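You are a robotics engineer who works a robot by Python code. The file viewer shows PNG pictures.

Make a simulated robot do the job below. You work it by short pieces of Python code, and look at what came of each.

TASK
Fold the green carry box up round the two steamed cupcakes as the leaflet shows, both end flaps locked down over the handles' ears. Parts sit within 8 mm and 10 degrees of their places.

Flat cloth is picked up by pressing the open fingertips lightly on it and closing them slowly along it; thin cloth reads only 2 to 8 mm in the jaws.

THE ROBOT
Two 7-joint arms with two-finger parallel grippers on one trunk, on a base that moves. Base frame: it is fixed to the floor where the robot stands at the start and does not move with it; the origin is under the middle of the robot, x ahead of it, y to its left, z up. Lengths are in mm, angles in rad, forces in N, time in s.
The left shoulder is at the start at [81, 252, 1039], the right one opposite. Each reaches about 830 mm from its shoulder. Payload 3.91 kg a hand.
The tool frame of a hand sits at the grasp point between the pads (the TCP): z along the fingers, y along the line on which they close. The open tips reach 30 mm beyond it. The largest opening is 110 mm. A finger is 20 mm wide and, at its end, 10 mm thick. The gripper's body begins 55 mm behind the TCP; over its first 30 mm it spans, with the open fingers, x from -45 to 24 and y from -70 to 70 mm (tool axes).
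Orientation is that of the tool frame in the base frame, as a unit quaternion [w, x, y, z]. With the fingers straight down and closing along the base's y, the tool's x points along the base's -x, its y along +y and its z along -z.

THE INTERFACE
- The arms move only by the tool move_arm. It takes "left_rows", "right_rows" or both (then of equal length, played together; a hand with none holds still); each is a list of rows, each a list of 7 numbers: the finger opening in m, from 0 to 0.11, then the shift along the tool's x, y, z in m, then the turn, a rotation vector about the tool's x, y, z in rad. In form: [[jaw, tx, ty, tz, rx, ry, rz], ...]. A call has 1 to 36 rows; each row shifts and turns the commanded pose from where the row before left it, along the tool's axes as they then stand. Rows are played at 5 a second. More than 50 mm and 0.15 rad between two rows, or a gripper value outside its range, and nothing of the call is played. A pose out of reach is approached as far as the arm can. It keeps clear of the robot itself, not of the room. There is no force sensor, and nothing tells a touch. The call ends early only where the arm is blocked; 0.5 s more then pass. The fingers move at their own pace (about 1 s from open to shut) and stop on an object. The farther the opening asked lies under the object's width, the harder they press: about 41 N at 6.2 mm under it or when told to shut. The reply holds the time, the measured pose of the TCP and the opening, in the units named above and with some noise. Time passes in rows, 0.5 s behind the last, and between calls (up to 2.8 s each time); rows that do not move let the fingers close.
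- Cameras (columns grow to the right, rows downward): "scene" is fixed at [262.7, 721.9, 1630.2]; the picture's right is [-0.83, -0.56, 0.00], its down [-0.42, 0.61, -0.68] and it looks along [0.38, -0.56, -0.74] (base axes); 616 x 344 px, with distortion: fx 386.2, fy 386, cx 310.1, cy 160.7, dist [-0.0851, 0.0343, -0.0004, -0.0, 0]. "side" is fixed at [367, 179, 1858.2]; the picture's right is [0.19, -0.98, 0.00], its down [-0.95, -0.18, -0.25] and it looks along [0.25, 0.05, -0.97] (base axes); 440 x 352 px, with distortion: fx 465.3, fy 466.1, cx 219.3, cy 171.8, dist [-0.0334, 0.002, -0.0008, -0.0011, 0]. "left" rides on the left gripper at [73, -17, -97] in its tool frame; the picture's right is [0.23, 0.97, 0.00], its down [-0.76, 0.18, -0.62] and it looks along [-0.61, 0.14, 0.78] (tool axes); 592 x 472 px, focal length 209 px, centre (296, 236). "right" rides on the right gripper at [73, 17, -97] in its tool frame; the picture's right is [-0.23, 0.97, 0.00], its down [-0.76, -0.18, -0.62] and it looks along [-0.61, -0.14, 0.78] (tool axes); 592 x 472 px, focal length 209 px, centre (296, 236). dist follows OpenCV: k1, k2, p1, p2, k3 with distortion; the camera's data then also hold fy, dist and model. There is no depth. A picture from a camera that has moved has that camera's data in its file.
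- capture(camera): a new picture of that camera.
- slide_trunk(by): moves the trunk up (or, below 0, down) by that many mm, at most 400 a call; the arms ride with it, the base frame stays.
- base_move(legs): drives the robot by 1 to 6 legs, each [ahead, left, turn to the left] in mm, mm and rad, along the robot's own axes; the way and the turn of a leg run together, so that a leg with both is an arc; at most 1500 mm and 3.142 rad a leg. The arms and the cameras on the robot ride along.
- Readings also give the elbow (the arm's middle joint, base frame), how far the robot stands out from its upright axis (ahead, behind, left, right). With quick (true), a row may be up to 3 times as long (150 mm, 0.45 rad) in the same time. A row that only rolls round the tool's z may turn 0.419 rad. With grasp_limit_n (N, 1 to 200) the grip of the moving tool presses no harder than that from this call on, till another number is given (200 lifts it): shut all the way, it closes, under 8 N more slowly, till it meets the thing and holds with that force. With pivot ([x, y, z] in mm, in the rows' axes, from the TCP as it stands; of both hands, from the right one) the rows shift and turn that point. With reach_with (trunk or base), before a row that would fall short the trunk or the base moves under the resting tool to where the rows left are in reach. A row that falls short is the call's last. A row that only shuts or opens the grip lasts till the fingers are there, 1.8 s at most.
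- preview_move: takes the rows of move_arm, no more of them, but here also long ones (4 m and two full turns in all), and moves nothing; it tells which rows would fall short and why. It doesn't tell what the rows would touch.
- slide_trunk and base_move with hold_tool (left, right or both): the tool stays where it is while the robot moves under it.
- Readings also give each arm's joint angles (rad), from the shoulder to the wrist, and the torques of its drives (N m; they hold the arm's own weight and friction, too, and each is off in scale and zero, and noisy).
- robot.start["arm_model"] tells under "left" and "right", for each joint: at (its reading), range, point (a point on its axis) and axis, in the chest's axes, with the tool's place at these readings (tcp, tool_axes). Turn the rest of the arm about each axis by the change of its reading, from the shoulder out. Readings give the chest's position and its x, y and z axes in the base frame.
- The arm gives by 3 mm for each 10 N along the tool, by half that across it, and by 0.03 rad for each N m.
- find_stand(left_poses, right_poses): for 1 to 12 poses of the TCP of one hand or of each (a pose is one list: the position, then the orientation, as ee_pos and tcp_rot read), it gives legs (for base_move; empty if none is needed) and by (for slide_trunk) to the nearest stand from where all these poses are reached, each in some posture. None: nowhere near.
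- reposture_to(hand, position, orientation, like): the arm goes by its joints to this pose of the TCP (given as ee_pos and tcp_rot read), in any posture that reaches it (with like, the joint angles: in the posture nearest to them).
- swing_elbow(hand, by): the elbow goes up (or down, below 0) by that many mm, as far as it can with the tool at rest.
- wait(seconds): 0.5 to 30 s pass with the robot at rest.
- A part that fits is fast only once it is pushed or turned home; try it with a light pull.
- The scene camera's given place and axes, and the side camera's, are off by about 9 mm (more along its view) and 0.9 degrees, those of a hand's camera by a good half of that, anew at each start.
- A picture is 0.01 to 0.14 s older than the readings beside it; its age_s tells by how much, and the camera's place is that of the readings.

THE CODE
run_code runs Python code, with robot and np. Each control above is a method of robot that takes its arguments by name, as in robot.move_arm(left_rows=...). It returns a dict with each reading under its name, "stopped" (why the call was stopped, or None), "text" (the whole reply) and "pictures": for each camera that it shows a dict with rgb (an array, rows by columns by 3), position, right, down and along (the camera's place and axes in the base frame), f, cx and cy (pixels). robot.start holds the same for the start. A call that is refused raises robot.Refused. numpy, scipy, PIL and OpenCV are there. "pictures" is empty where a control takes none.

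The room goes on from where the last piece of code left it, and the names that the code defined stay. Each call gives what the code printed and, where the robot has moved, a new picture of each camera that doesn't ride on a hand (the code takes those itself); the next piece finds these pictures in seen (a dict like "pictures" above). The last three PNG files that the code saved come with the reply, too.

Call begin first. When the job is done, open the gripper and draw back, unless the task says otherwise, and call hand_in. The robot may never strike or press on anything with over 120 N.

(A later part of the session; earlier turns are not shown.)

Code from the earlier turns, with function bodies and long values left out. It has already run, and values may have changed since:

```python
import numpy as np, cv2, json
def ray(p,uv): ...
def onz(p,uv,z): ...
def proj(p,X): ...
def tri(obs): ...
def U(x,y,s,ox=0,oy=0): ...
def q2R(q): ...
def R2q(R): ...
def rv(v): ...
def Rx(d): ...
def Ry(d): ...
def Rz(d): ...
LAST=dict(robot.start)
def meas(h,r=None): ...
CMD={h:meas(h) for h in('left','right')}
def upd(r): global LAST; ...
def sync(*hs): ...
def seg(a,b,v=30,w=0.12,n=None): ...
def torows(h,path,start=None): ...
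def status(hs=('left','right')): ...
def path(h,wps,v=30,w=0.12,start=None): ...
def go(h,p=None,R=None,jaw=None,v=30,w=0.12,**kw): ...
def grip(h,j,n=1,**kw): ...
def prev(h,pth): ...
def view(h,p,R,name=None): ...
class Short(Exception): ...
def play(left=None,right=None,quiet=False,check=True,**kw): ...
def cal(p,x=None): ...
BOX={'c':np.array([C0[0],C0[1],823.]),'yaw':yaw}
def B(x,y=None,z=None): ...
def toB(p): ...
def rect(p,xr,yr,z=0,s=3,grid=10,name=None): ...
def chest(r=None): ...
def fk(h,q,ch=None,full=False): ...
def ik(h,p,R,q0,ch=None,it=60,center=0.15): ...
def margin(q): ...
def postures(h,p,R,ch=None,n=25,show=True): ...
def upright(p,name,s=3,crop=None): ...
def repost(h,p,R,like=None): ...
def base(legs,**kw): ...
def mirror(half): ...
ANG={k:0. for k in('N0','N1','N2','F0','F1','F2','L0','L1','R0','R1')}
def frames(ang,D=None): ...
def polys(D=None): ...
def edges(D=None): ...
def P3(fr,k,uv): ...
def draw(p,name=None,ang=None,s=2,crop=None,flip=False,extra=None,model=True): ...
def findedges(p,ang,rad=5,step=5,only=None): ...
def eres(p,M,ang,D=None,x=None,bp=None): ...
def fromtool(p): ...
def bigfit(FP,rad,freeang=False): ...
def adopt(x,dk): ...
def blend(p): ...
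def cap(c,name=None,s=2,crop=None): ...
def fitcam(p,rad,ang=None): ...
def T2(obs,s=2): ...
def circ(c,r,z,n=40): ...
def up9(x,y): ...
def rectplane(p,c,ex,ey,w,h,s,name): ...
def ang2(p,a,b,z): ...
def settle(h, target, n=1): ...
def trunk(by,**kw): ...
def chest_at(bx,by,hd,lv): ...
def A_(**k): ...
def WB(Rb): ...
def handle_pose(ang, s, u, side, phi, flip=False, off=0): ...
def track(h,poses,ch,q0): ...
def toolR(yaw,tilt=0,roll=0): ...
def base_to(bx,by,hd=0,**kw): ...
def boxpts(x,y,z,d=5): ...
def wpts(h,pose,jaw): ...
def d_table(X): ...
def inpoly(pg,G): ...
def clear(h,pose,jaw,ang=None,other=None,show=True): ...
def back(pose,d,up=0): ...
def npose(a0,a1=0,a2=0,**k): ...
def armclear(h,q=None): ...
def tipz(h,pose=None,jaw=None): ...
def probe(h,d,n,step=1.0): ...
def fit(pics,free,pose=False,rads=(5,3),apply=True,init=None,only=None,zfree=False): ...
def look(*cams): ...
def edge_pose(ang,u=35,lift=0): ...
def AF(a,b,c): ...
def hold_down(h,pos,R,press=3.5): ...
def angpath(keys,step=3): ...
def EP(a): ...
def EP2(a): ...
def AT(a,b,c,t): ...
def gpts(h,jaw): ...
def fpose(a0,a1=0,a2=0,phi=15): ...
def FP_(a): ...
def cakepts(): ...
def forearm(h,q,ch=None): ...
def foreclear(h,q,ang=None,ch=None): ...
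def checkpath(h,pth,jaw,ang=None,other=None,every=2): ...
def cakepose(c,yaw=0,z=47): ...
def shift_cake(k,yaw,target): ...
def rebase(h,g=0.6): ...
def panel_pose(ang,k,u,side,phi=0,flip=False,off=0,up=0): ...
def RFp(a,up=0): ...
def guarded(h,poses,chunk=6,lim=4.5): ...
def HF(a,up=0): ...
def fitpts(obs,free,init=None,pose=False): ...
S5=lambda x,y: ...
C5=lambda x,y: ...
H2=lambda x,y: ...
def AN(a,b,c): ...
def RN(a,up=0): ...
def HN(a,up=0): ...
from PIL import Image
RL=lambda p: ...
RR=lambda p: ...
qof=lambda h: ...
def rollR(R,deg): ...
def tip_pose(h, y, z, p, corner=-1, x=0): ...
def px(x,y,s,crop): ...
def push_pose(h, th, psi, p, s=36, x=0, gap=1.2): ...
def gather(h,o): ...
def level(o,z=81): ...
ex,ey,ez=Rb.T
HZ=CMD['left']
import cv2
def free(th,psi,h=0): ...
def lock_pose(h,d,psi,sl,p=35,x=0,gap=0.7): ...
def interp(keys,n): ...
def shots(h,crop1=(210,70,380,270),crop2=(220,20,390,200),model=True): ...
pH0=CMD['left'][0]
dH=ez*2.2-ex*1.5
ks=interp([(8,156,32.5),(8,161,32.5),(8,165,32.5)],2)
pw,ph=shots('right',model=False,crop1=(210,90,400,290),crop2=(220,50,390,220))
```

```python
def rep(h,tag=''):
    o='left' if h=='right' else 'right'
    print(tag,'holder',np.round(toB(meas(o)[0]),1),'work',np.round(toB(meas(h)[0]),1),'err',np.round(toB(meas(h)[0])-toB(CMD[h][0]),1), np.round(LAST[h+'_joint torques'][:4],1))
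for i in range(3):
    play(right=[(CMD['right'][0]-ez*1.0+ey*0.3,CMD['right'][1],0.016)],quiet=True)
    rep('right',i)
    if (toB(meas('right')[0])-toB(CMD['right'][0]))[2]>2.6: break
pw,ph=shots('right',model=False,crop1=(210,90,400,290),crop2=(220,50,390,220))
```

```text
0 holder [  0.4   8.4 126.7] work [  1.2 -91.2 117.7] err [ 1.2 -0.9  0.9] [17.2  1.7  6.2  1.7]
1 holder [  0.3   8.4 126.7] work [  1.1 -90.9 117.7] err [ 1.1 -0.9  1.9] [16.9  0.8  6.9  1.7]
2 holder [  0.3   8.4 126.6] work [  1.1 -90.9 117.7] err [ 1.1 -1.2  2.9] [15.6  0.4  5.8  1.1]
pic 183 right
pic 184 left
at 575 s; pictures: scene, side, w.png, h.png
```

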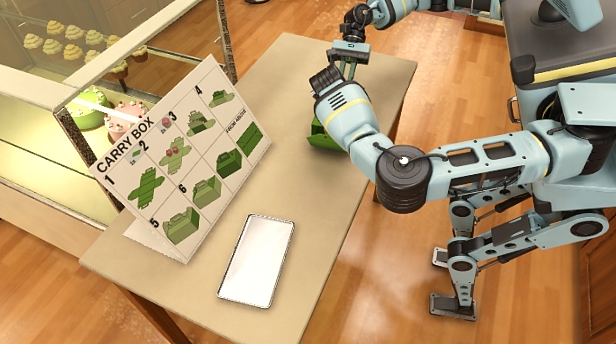

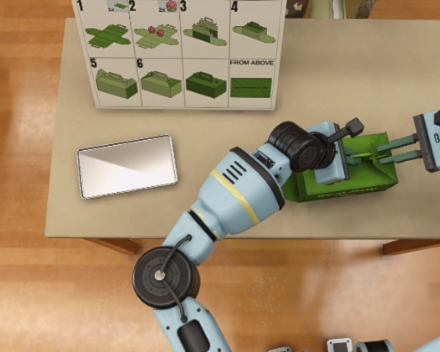

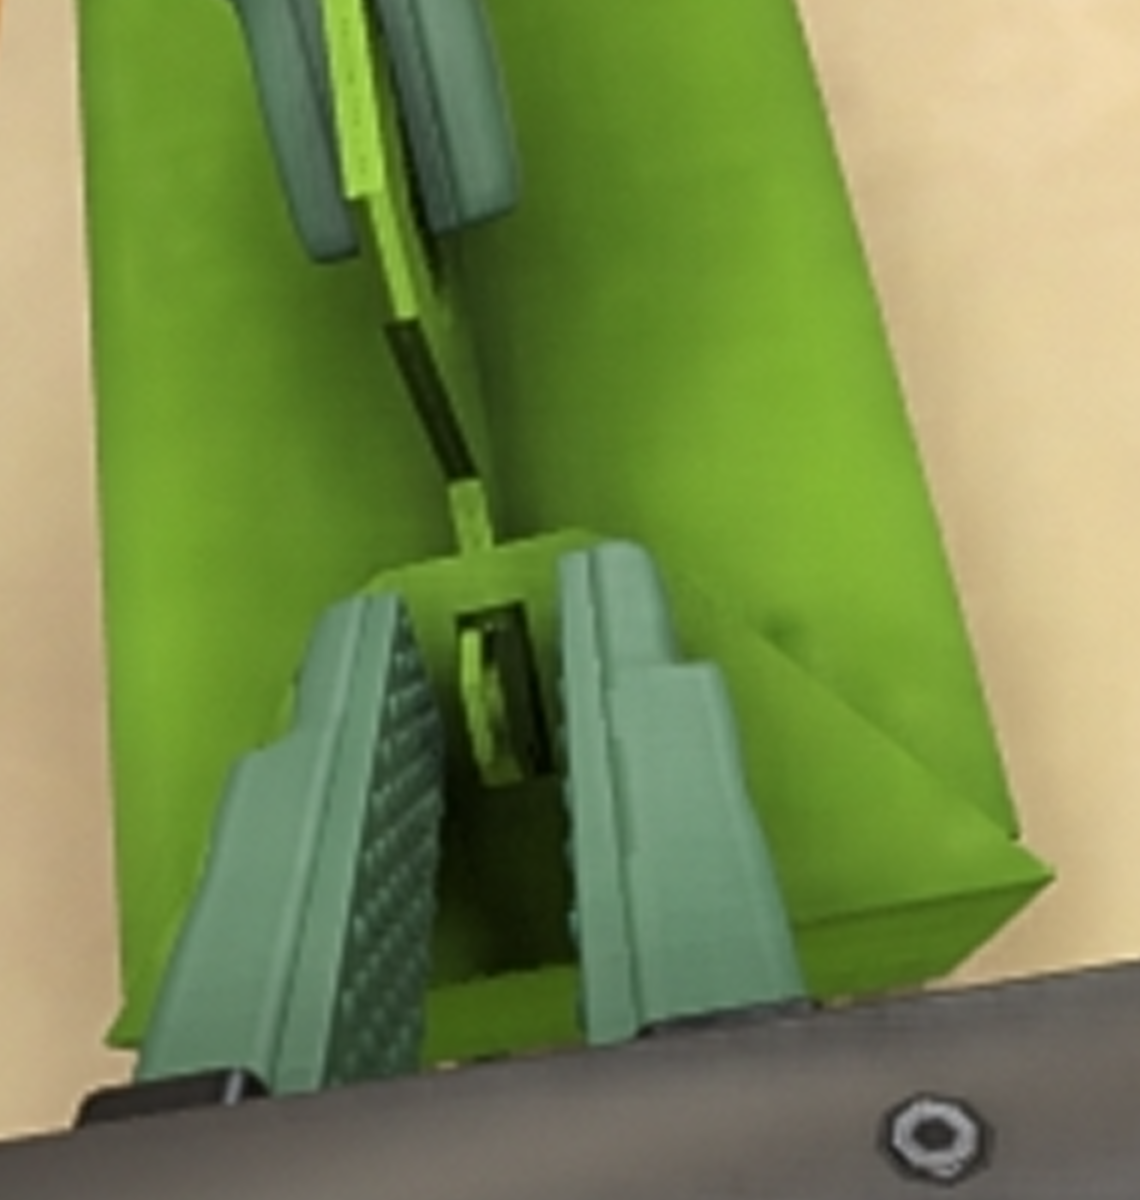

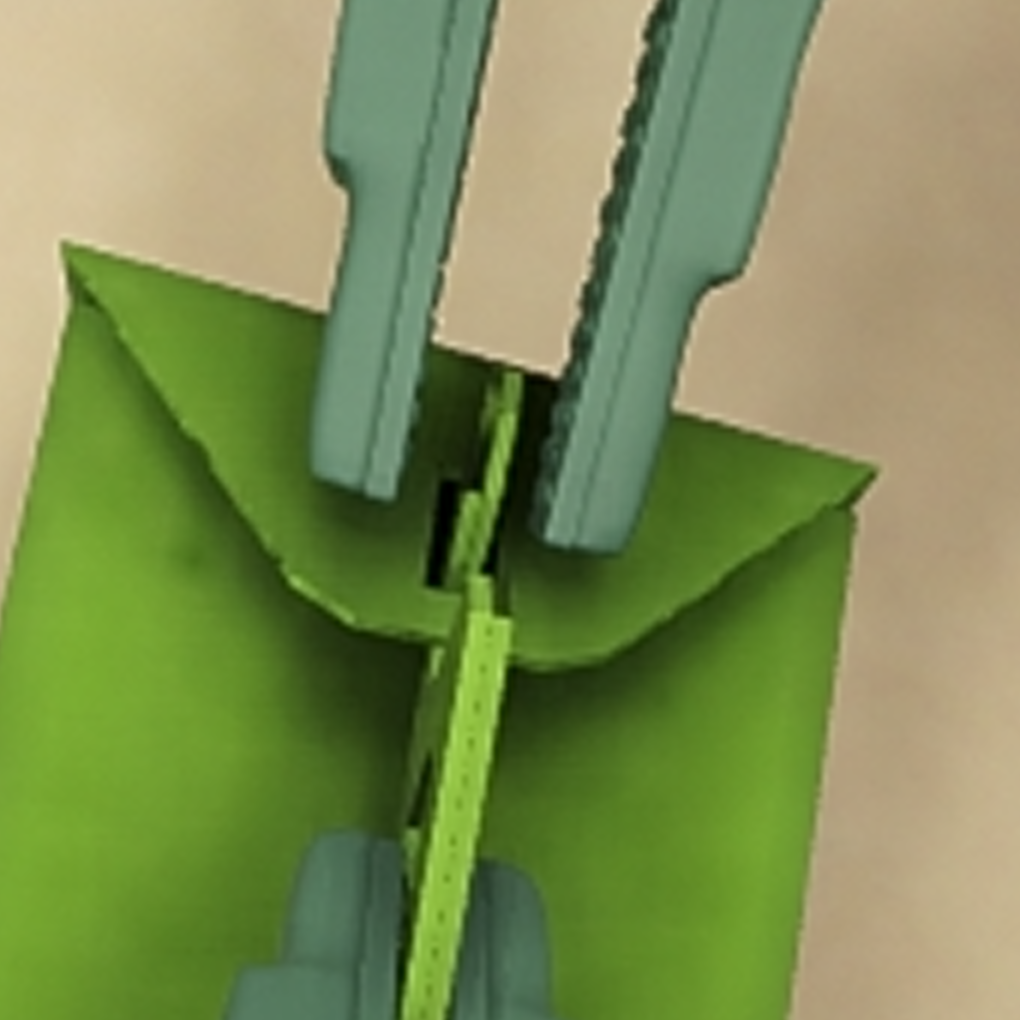

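```python
for i in range(4):
    play(right=[(CMD['right'][0]+ez*0.5+ey*2.0,CMD['right'][1],0.016)],quiet=True)
    rep('right',i)
ANG.update(R0=90,R1=71)
pw,ph=shots('right',model=False,crop1=(210,90,400,290),crop2=(220,50,390,220))
draw(ph,'h2.png',ANG,s=6,crop=(220,50,390,220))
```

```text
0 holder [  0.3   8.5 126.6] work [ -0.7 -90.1 117.5] err [-0.7 -2.3  2.2] [17.5 -0.   6.8  1.6]
1 holder [  0.3   8.8 126.6] work [  1.8 -89.  117.6] err [ 1.8 -3.3  1.8] [16.6 -0.6  6.   2.2]
2 holder [ -1.5   7.3 128. ] work [  0.4 -85.9 118.7] err [ 0.4 -2.2  2.4] [15.8 -0.4  6.8  2.3]
3 holder [ -1.5   7.3 128. ] work [  0.5 -85.1 119.3] err [ 0.5 -3.4  2.5] [16.6 -0.6  6.3  2.3]
pic 185 right
pic 186 left
at 577 s; pictures: scene, side, w.png, h.png, h2.png
```

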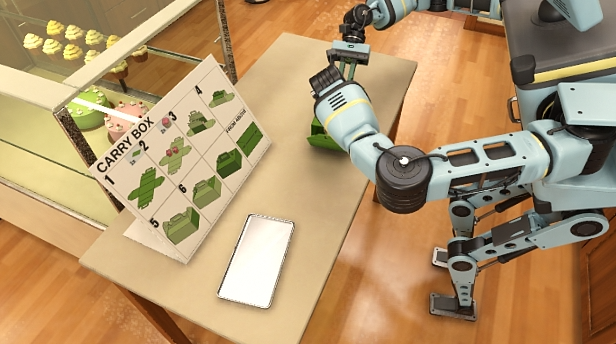

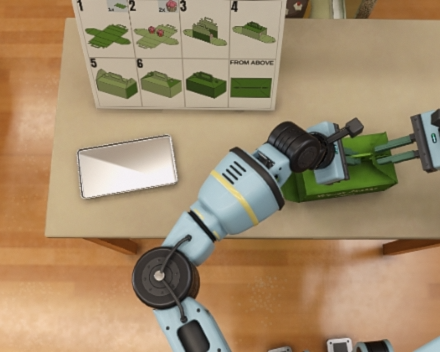

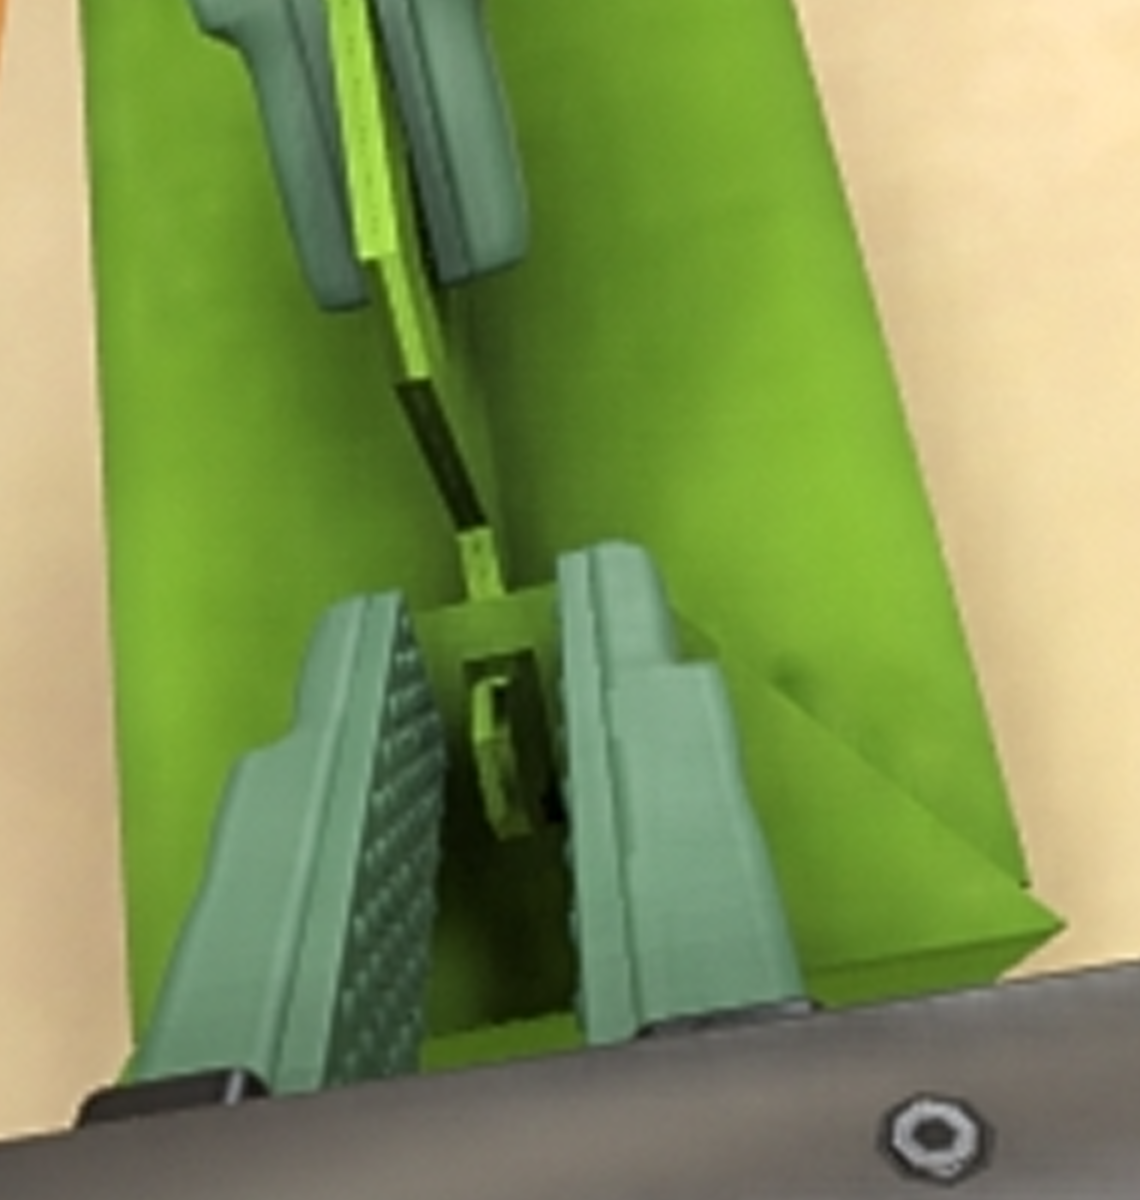

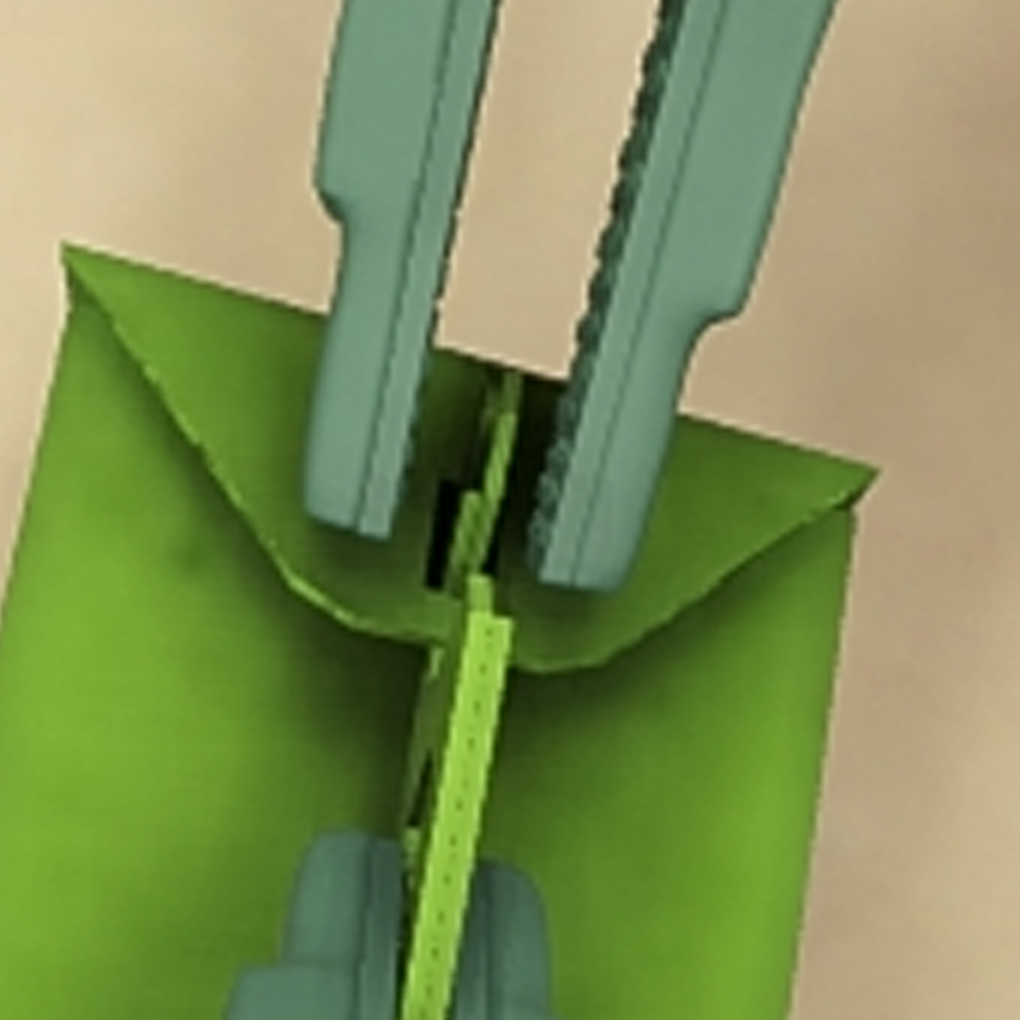

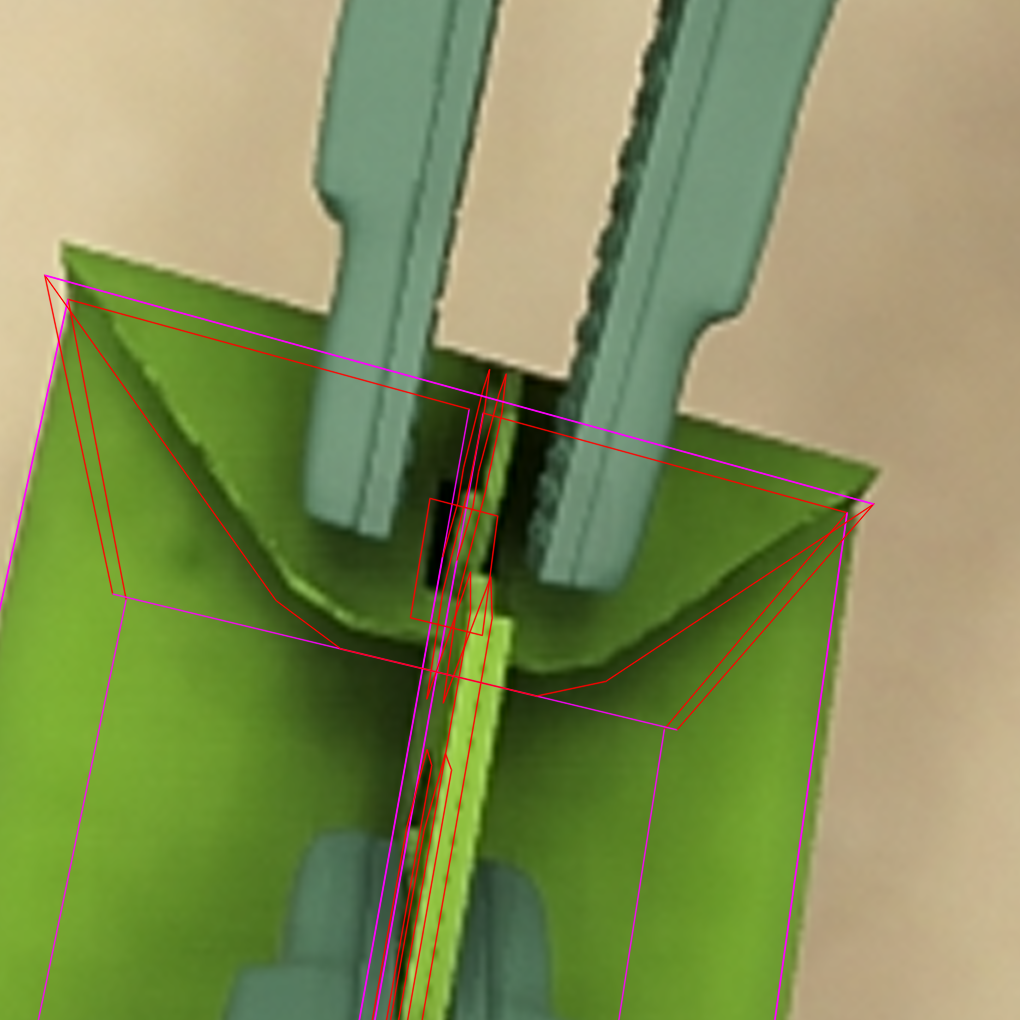

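```python
def T(a,b,c1=(210,90),c2=(220,50),s=6):
    o=tri([(cal(pw),px(*a,s,c1)),(cal(ph),px(*b,s,c2))]); q=toB(o[0]); print(np.round(q,1),o[1]); return q
a=T((1065,925),(63,242)); b=T((531,650),(427,588))
print('elev',np.degrees(np.arctan2(b[2]-a[2],b[1]-a[1])),'len',np.hypot(b[2]-a[2],b[1]-a[1]))
c=T((1030,885),(70,293))
for nm,p_,crop in (('w.png',pw,(265,170,335,240)),('h.png',ph,(275,100,335,170))):
    im=np.asarray(Image.fromarray(p_['rgb']).crop(crop).resize(((crop[2]-crop[0])*14,(crop[3]-crop[1])*14),Image.BICUBIC)).astype(float)
    Image.fromarray((255*(im/255)**0.6).astype(np.uint8)).save(nm)
```

```text
[ 56.8 -99.3  84.8] [0.3, 0.3]
[  3.4 -58.6  97.5] [0.3, 0.3]
elev 17.329070261706914 len 42.70320057442515
[ 54.8 -93.8  83.3] [0.1, 0.1]
at 577 s; pictures: w.png, h.png
```

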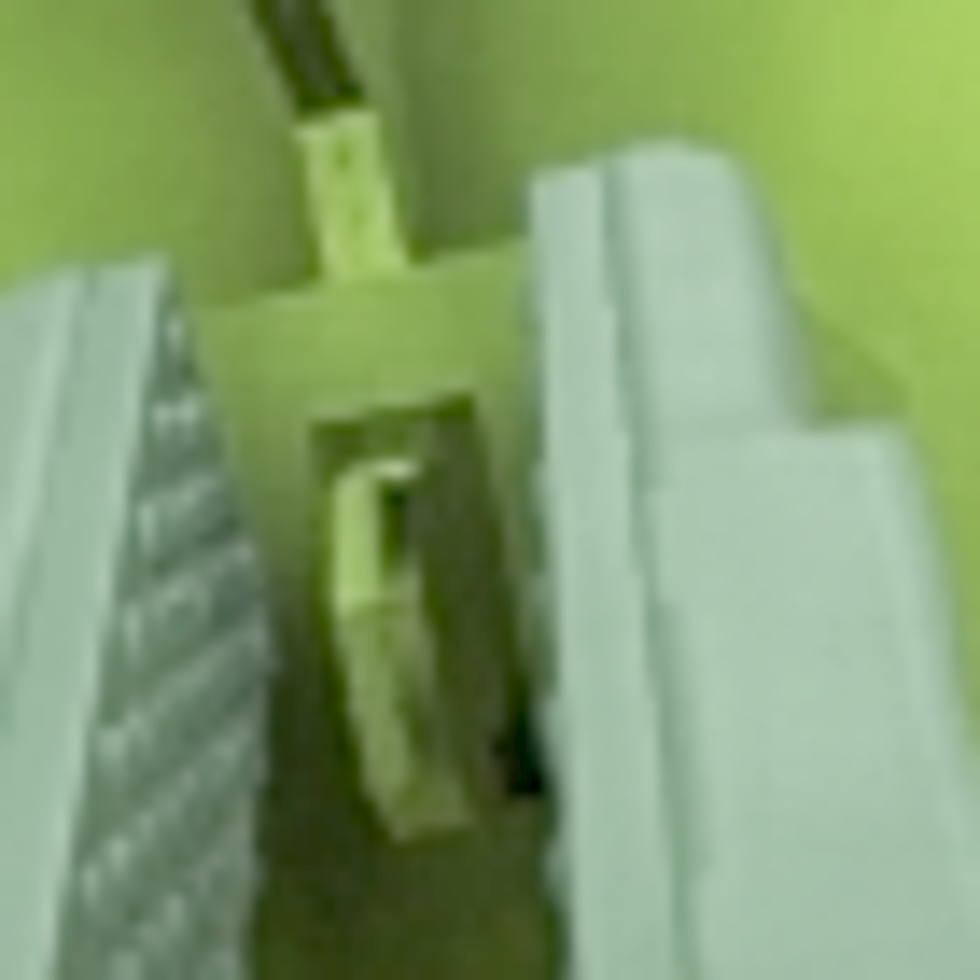

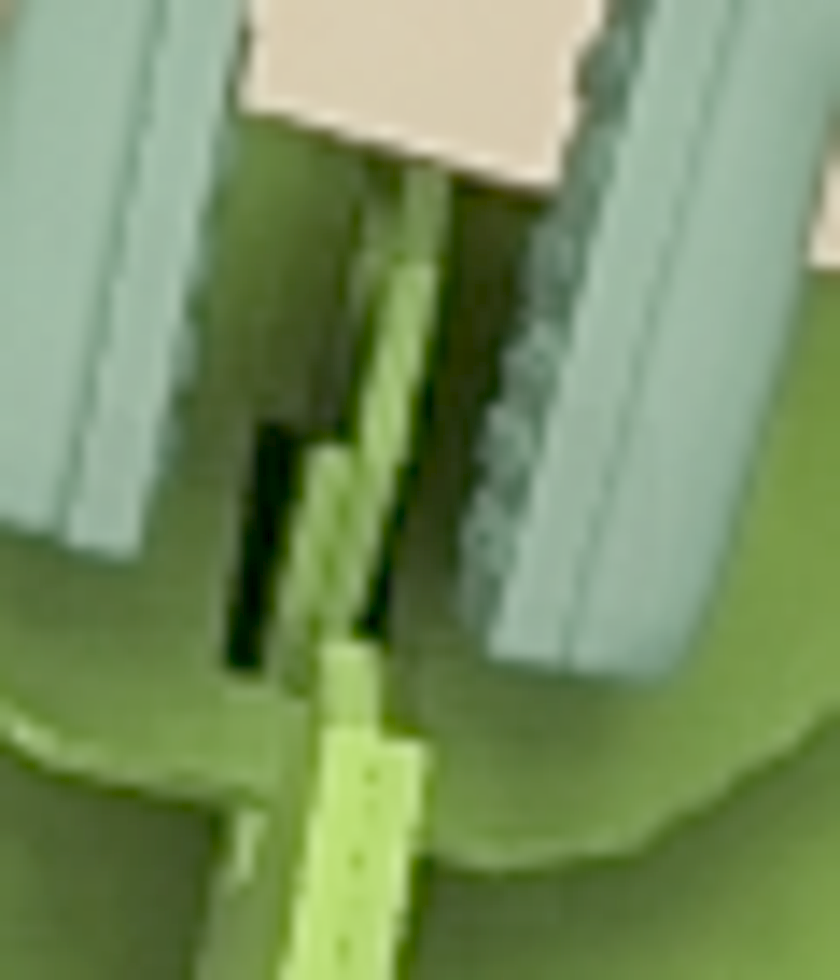

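```python
ph0=ph
def zoom(p_,crop,name,s=10,g=0.7):
    im=np.asarray(Image.fromarray(p_['rgb']).crop(crop).resize(((crop[2]-crop[0])*s,(crop[3]-crop[1])*s),Image.BICUBIC)).astype(float)
    im=(255*(im/255)**g).astype(np.uint8)
    if name: Image.fromarray(im).save(name)
    return im
def shift(pa,pb,box):
    A=cv2.cvtColor(pa['rgb'],cv2.COLOR_RGB2GRAY).astype(np.float32); Bq=cv2.cvtColor(pb['rgb'],cv2.COLOR_RGB2GRAY).astype(np.float32)
    x0,y0,x1,y1=box; m=8; s=8
    up=lambda I: cv2.resize(I,None,fx=s,fy=s,interpolation=cv2.INTER_CUBIC)
    r=cv2.matchTemplate(up(Bq[y0-m:y1+m,x0-m:x1+m]),up(A[y0:y1,x0:x1]),cv2.TM_CCOEFF_NORMED)
    _,v,_,l=cv2.minMaxLoc(r); return (l[0]/s-m,l[1]/s-m,round(v,2))
TIPB=(264,142,284,160); CORB=(358,122,372,132)
for i,(dy,dz) in enumerate([(-3,0),(-2,-1),(0,-1),(0,-1)]):
    play(right=[(CMD['right'][0]+ez*dz+ey*dy,CMD['right'][1],0.016)],quiet=True)
    rep('right',i); ph=cap('left'); print('   tip',shift(ph0,ph,TIPB),'hinge',shift(ph0,ph,CORB))
pw,ph=shots('right',model=False,crop1=(210,90,400,290),crop2=(220,50,390,220))
```

```text
0 holder [ -1.5   7.3 128.1] work [  0.6 -85.  119.2] err [ 0.6 -0.3  2.4] [16.6  2.7  7.   1. ]
pic 187 left
   tip (0.0, 0.0, 0.99) hinge (0.0, 0.0, 1.0)
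1 holder [ -1.5   6.9 128. ] work [  0.3 -87.  119.1] err [ 0.3 -0.3  3.3] [16.1  2.7  5.7  1.5]
pic 188 left
   tip (1.125, -1.0, 0.92) hinge (0.375, -1.5, 0.98)
2 holder [ -1.5   6.8 128. ] work [  0.3 -87.3 118.9] err [ 0.3 -0.6  4.1] [15.   2.2  5.6  0.3]
pic 189 left
   tip (1.0, -1.125, 0.9) hinge (0.25, -1.625, 0.99)
3 holder [ -1.5   6.8 128. ] work [  0.3 -87.4 118.8] err [ 0.3 -0.7  5. ] [13.8  2.7  4.3  1.2]
pic 190 left
   tip (1.0, -1.25, 0.91) hinge (0.375, -1.75, 0.99)
pic 191 right
pic 192 left
at 579 s; pictures: scene, side, w.png, h.png
```

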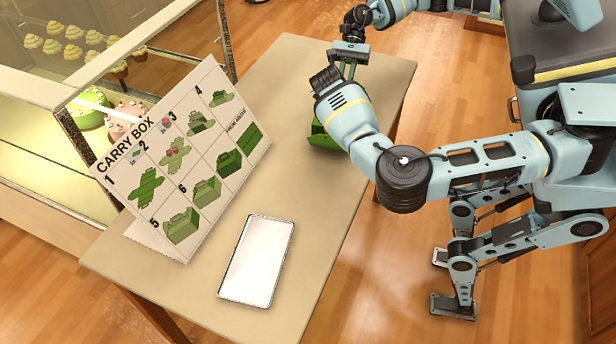

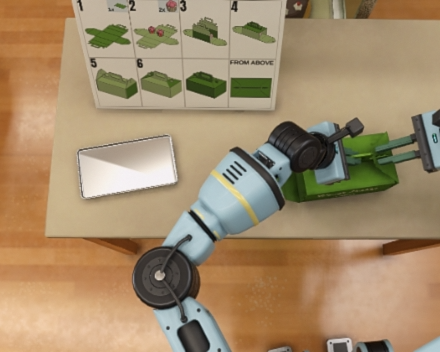

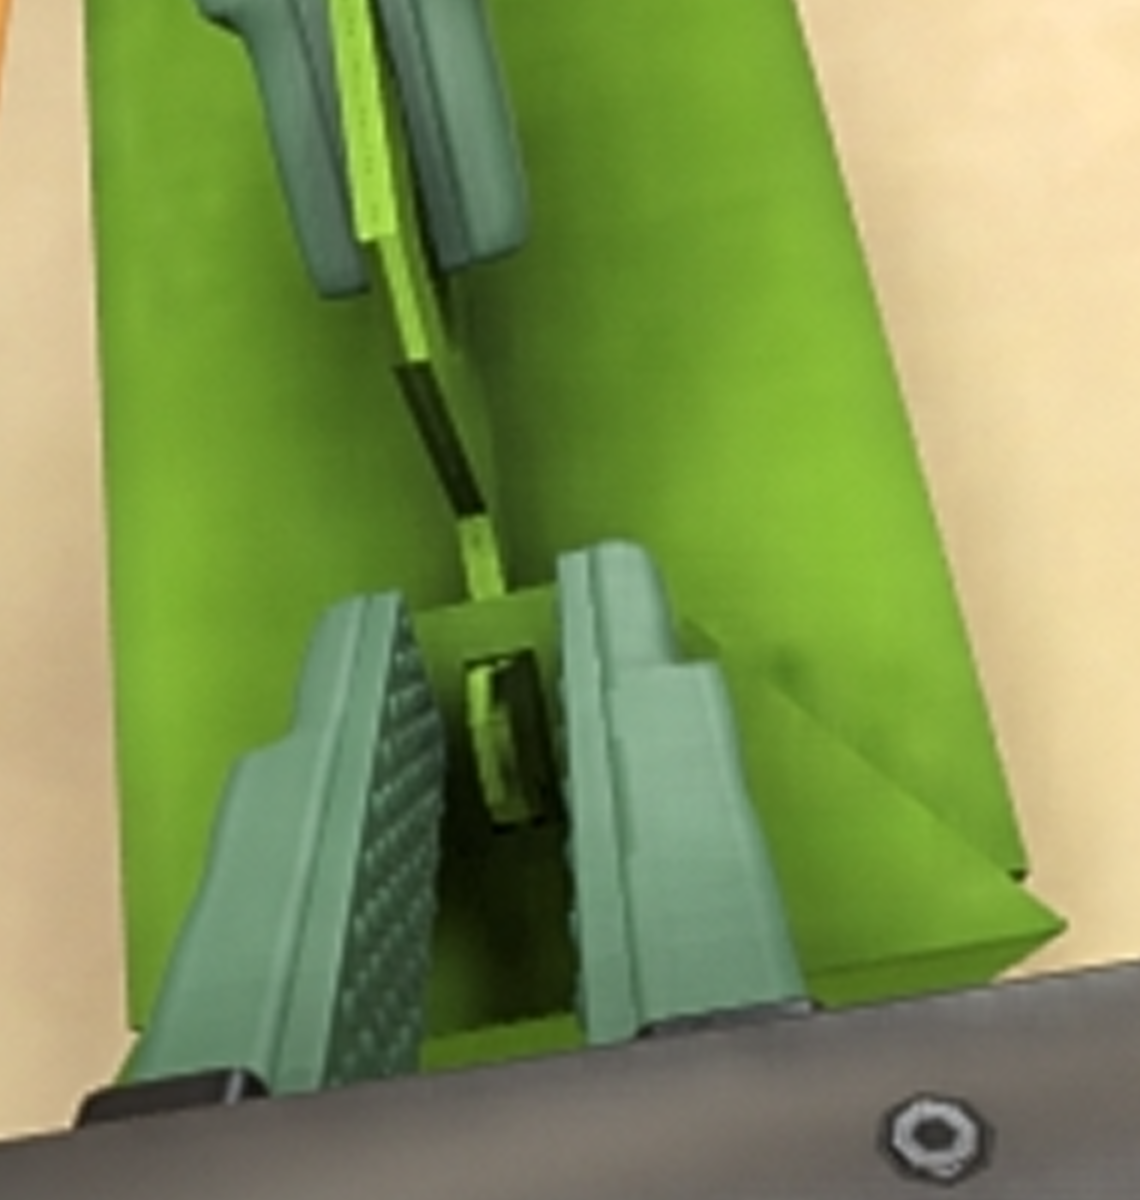

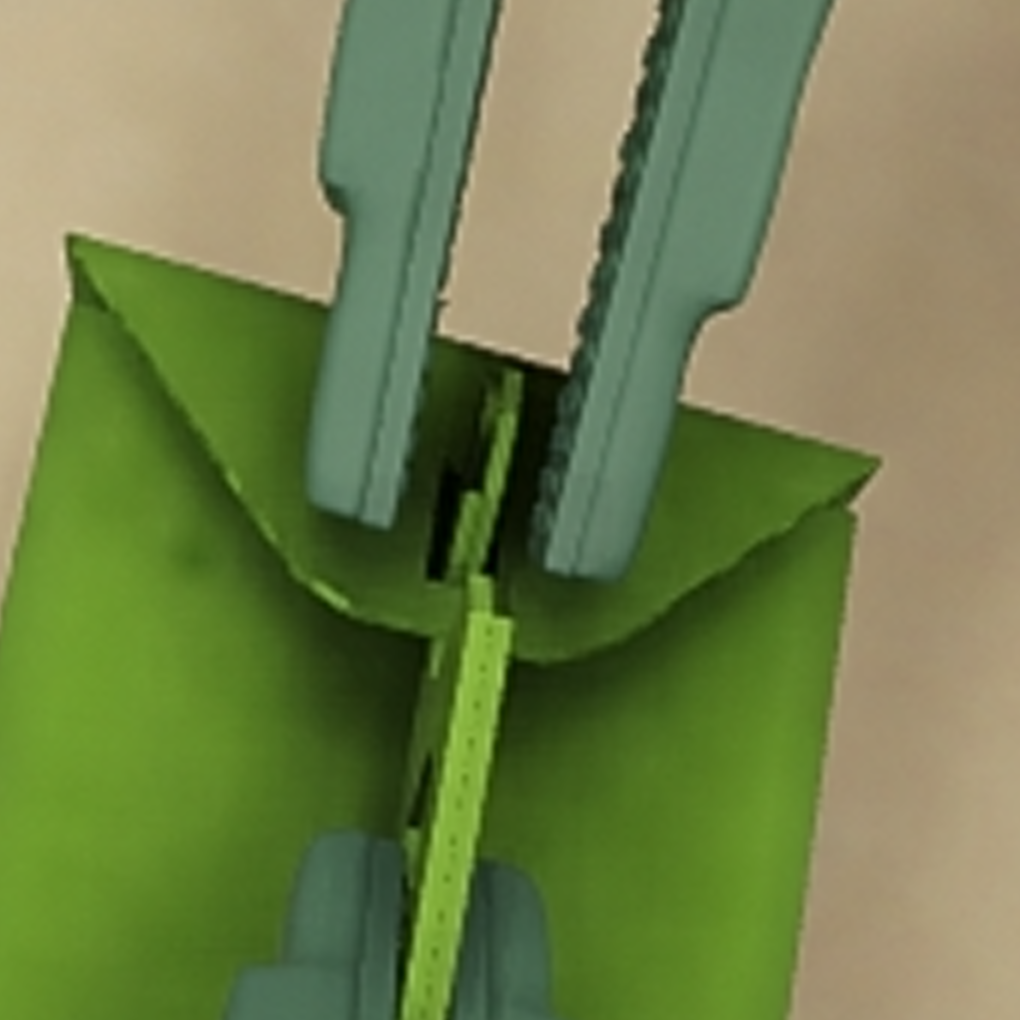

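```python
print('holder cmd',toB(CMD['left'][0]))
play(right=[(CMD['right'][0]+ez*2.5,CMD['right'][1],0.016)],left=[(CMD['left'][0]+ez*1.5+ex*1.2,HZ[1],0.0)],quiet=True)
rep('right','up'); ph=cap('left'); print('   tip',shift(ph0,ph,TIPB),'hinge',shift(ph0,ph,CORB))
play(left=[(CMD['left'][0]+ez*1.5,HZ[1],0.0)],quiet=True)
rep('right','up'); ph=cap('left'); print('   tip',shift(ph0,ph,TIPB),'hinge',shift(ph0,ph,CORB))
for i in range(3):
    play(right=[(CMD['right'][0]+ez*0.5+ey*2.0,CMD['right'][1],0.016)],quiet=True)
    rep('right',i); ph=cap('left'); print('   tip',shift(ph0,ph,TIPB),'hinge',shift(ph0,ph,CORB))
pw,ph=shots('right',model=False,crop1=(210,90,400,290),crop2=(220,50,390,220))
```

```text
holder cmd [  0.34   5.15 127.51]
up holder [ -0.4   8.1 126.3] work [  0.2 -87.8 117.7] err [ 0.2 -1.1  1.4] [17.2  1.4  6.4  1.9]
pic 193 left
   tip (1.0, -1.375, 0.88) hinge (0.25, -1.75, 0.99)
up holder [  1.    6.7 129. ] work [  0.1 -87.6 118.2] err [ 0.1 -0.9  1.9] [16.6  1.3  6.   1.8]
pic 194 left
   tip (0.5, -1.75, 0.94) hinge (0.375, -1.625, 0.98)
0 holder [  1.1   7.  129.5] work [  1.3 -87.6 120. ] err [ 1.3 -2.9  3.2] [16.7  0.6  5.8  2.3]
pic 195 left
   tip (1.125, -0.875, 0.95) hinge (0.375, -1.0, 0.99)
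1 holder [  0.8   7.9 128.9] work [  0.8 -85.3 119.6] err [ 0.8 -2.6  2.3] [16.5 -0.1  6.2  2.2]
pic 196 left
   tip (0.25, 0.125, 0.98) hinge (0.25, 0.5, 0.99)
2 holder [  1.7   8.2 129.5] work [  0.4 -82.9 120.8] err [ 0.4 -2.1  3. ] [17.  -0.8  6.1  2.1]
pic 197 left
   tip (0.375, 0.375, 0.94) hinge (0.125, 0.75, 0.99)
pic 198 right
pic 199 left
at 582 s; pictures: scene, side, w.png, h.png
```

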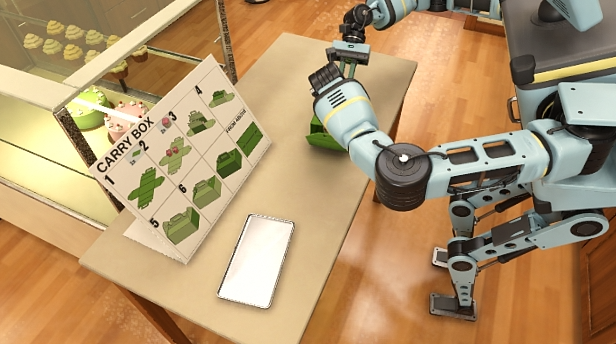

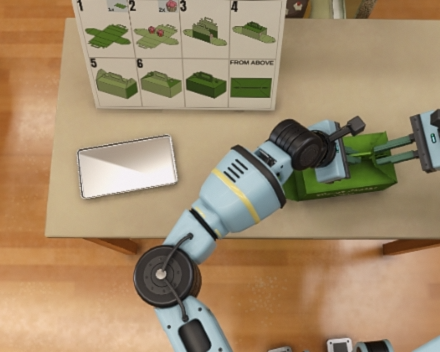

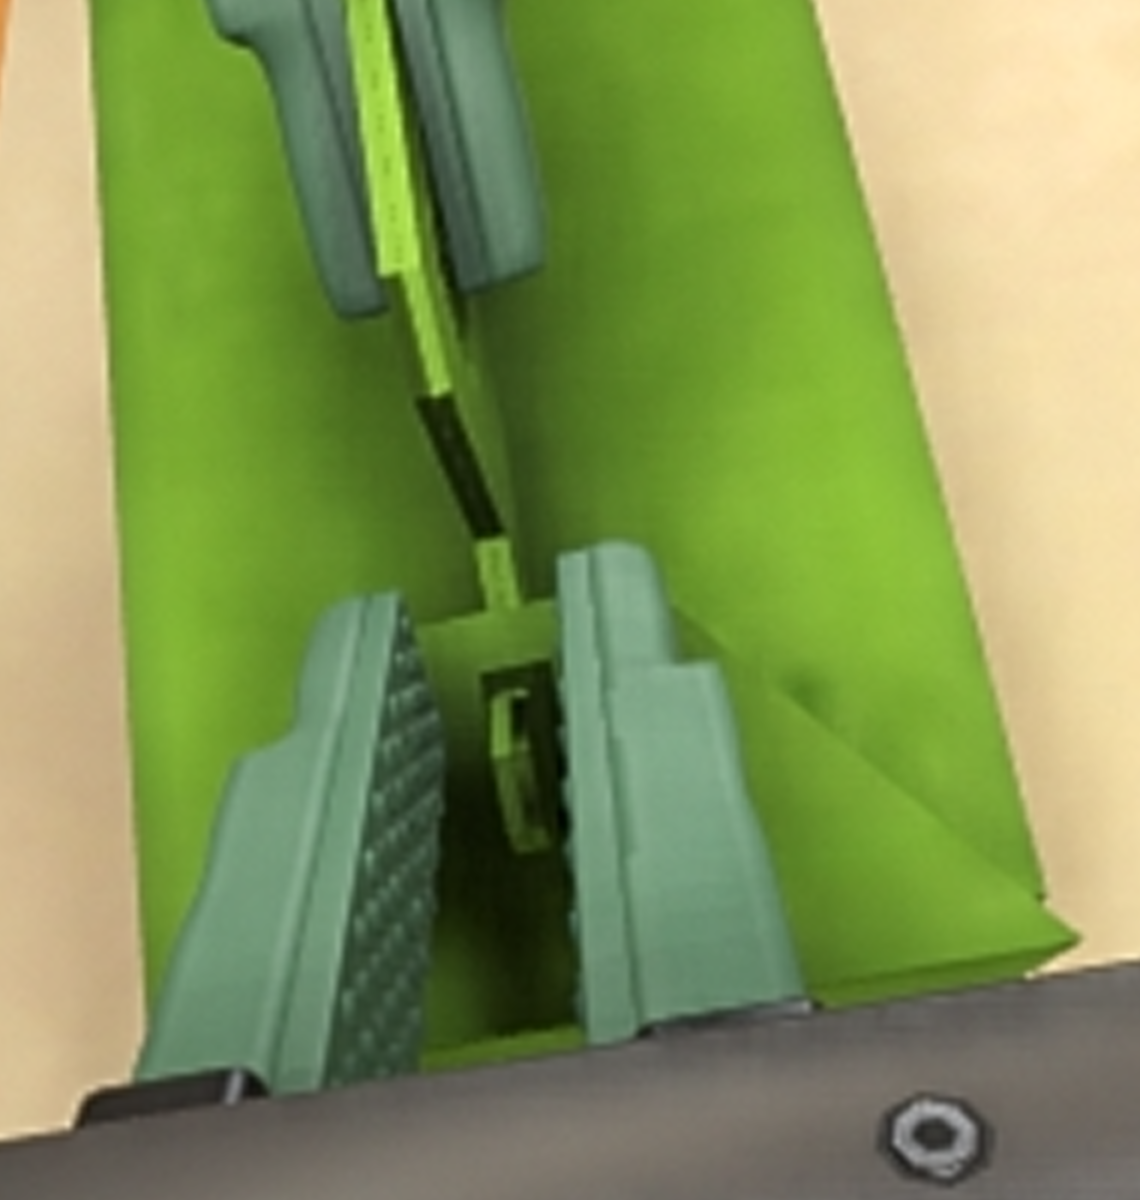

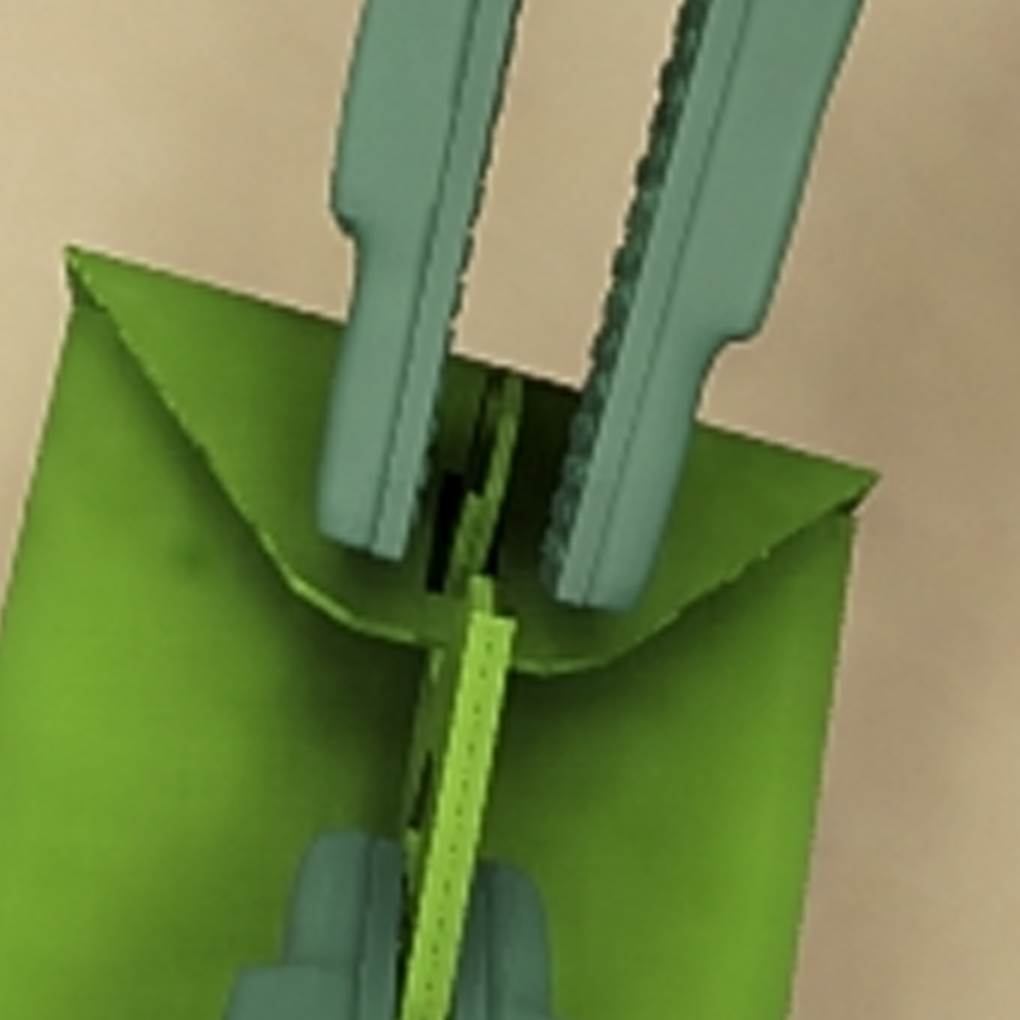

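```python
for i in range(5):
    play(right=[(CMD['right'][0]+ez*1.5+ey*0.3,CMD['right'][1],0.016)],quiet=True)
    rep('right',i); ph=cap('left'); print('   tip',shift(ph0,ph,TIPB),'hinge',shift(ph0,ph,CORB))
pw,ph=shots('right',model=False,crop1=(210,90,400,290),crop2=(220,50,390,220))
```

```text
0 holder [  1.8   7.9 129.7] work [ -0.2 -81.  121.9] err [-0.2 -0.5  2.6] [17.   0.2  6.6  2.4]
pic 200 left
   tip (0.375, 0.875, 0.8) hinge (-0.125, 1.0, 0.98)
1 holder [  1.8   7.7 130. ] work [  0.5 -81.  120.5] err [ 0.5 -0.9 -0.3] [17.1  0.2  6.6  2.4]
pic 201 left
   tip (0.625, 1.0, 0.78) hinge (-0.25, 1.0, 0.98)
2 holder [  1.1   6.2 131.1] work [ -0.5 -80.2 123.8] err [-0.5 -0.4  1.5] [17.7  1.1  7.5  1.6]
pic 202 left
   tip (0.5, 1.0, 0.63) hinge (-0.25, 1.0, 0.98)
3 holder [  0.2   6.2 130.1] work [  0.4 -80.3 124. ] err [ 0.4 -0.8  0.2] [18.6  0.8  7.9  1.5]
pic 203 left
   tip (0.25, 0.0, 0.45) hinge (-0.375, 0.75, 0.99)
4 holder [ -0.    6.5 129.7] work [  1.7 -79.6 125.7] err [ 1.7 -0.4  0.4] [18.6  1.4  7.5  2. ]
pic 204 left
   tip (0.375, -2.0, 0.41) hinge (-0.375, 0.875, 0.99)
pic 205 right
pic 206 left
at 584 s; pictures: scene, side, w.png, h.png
```

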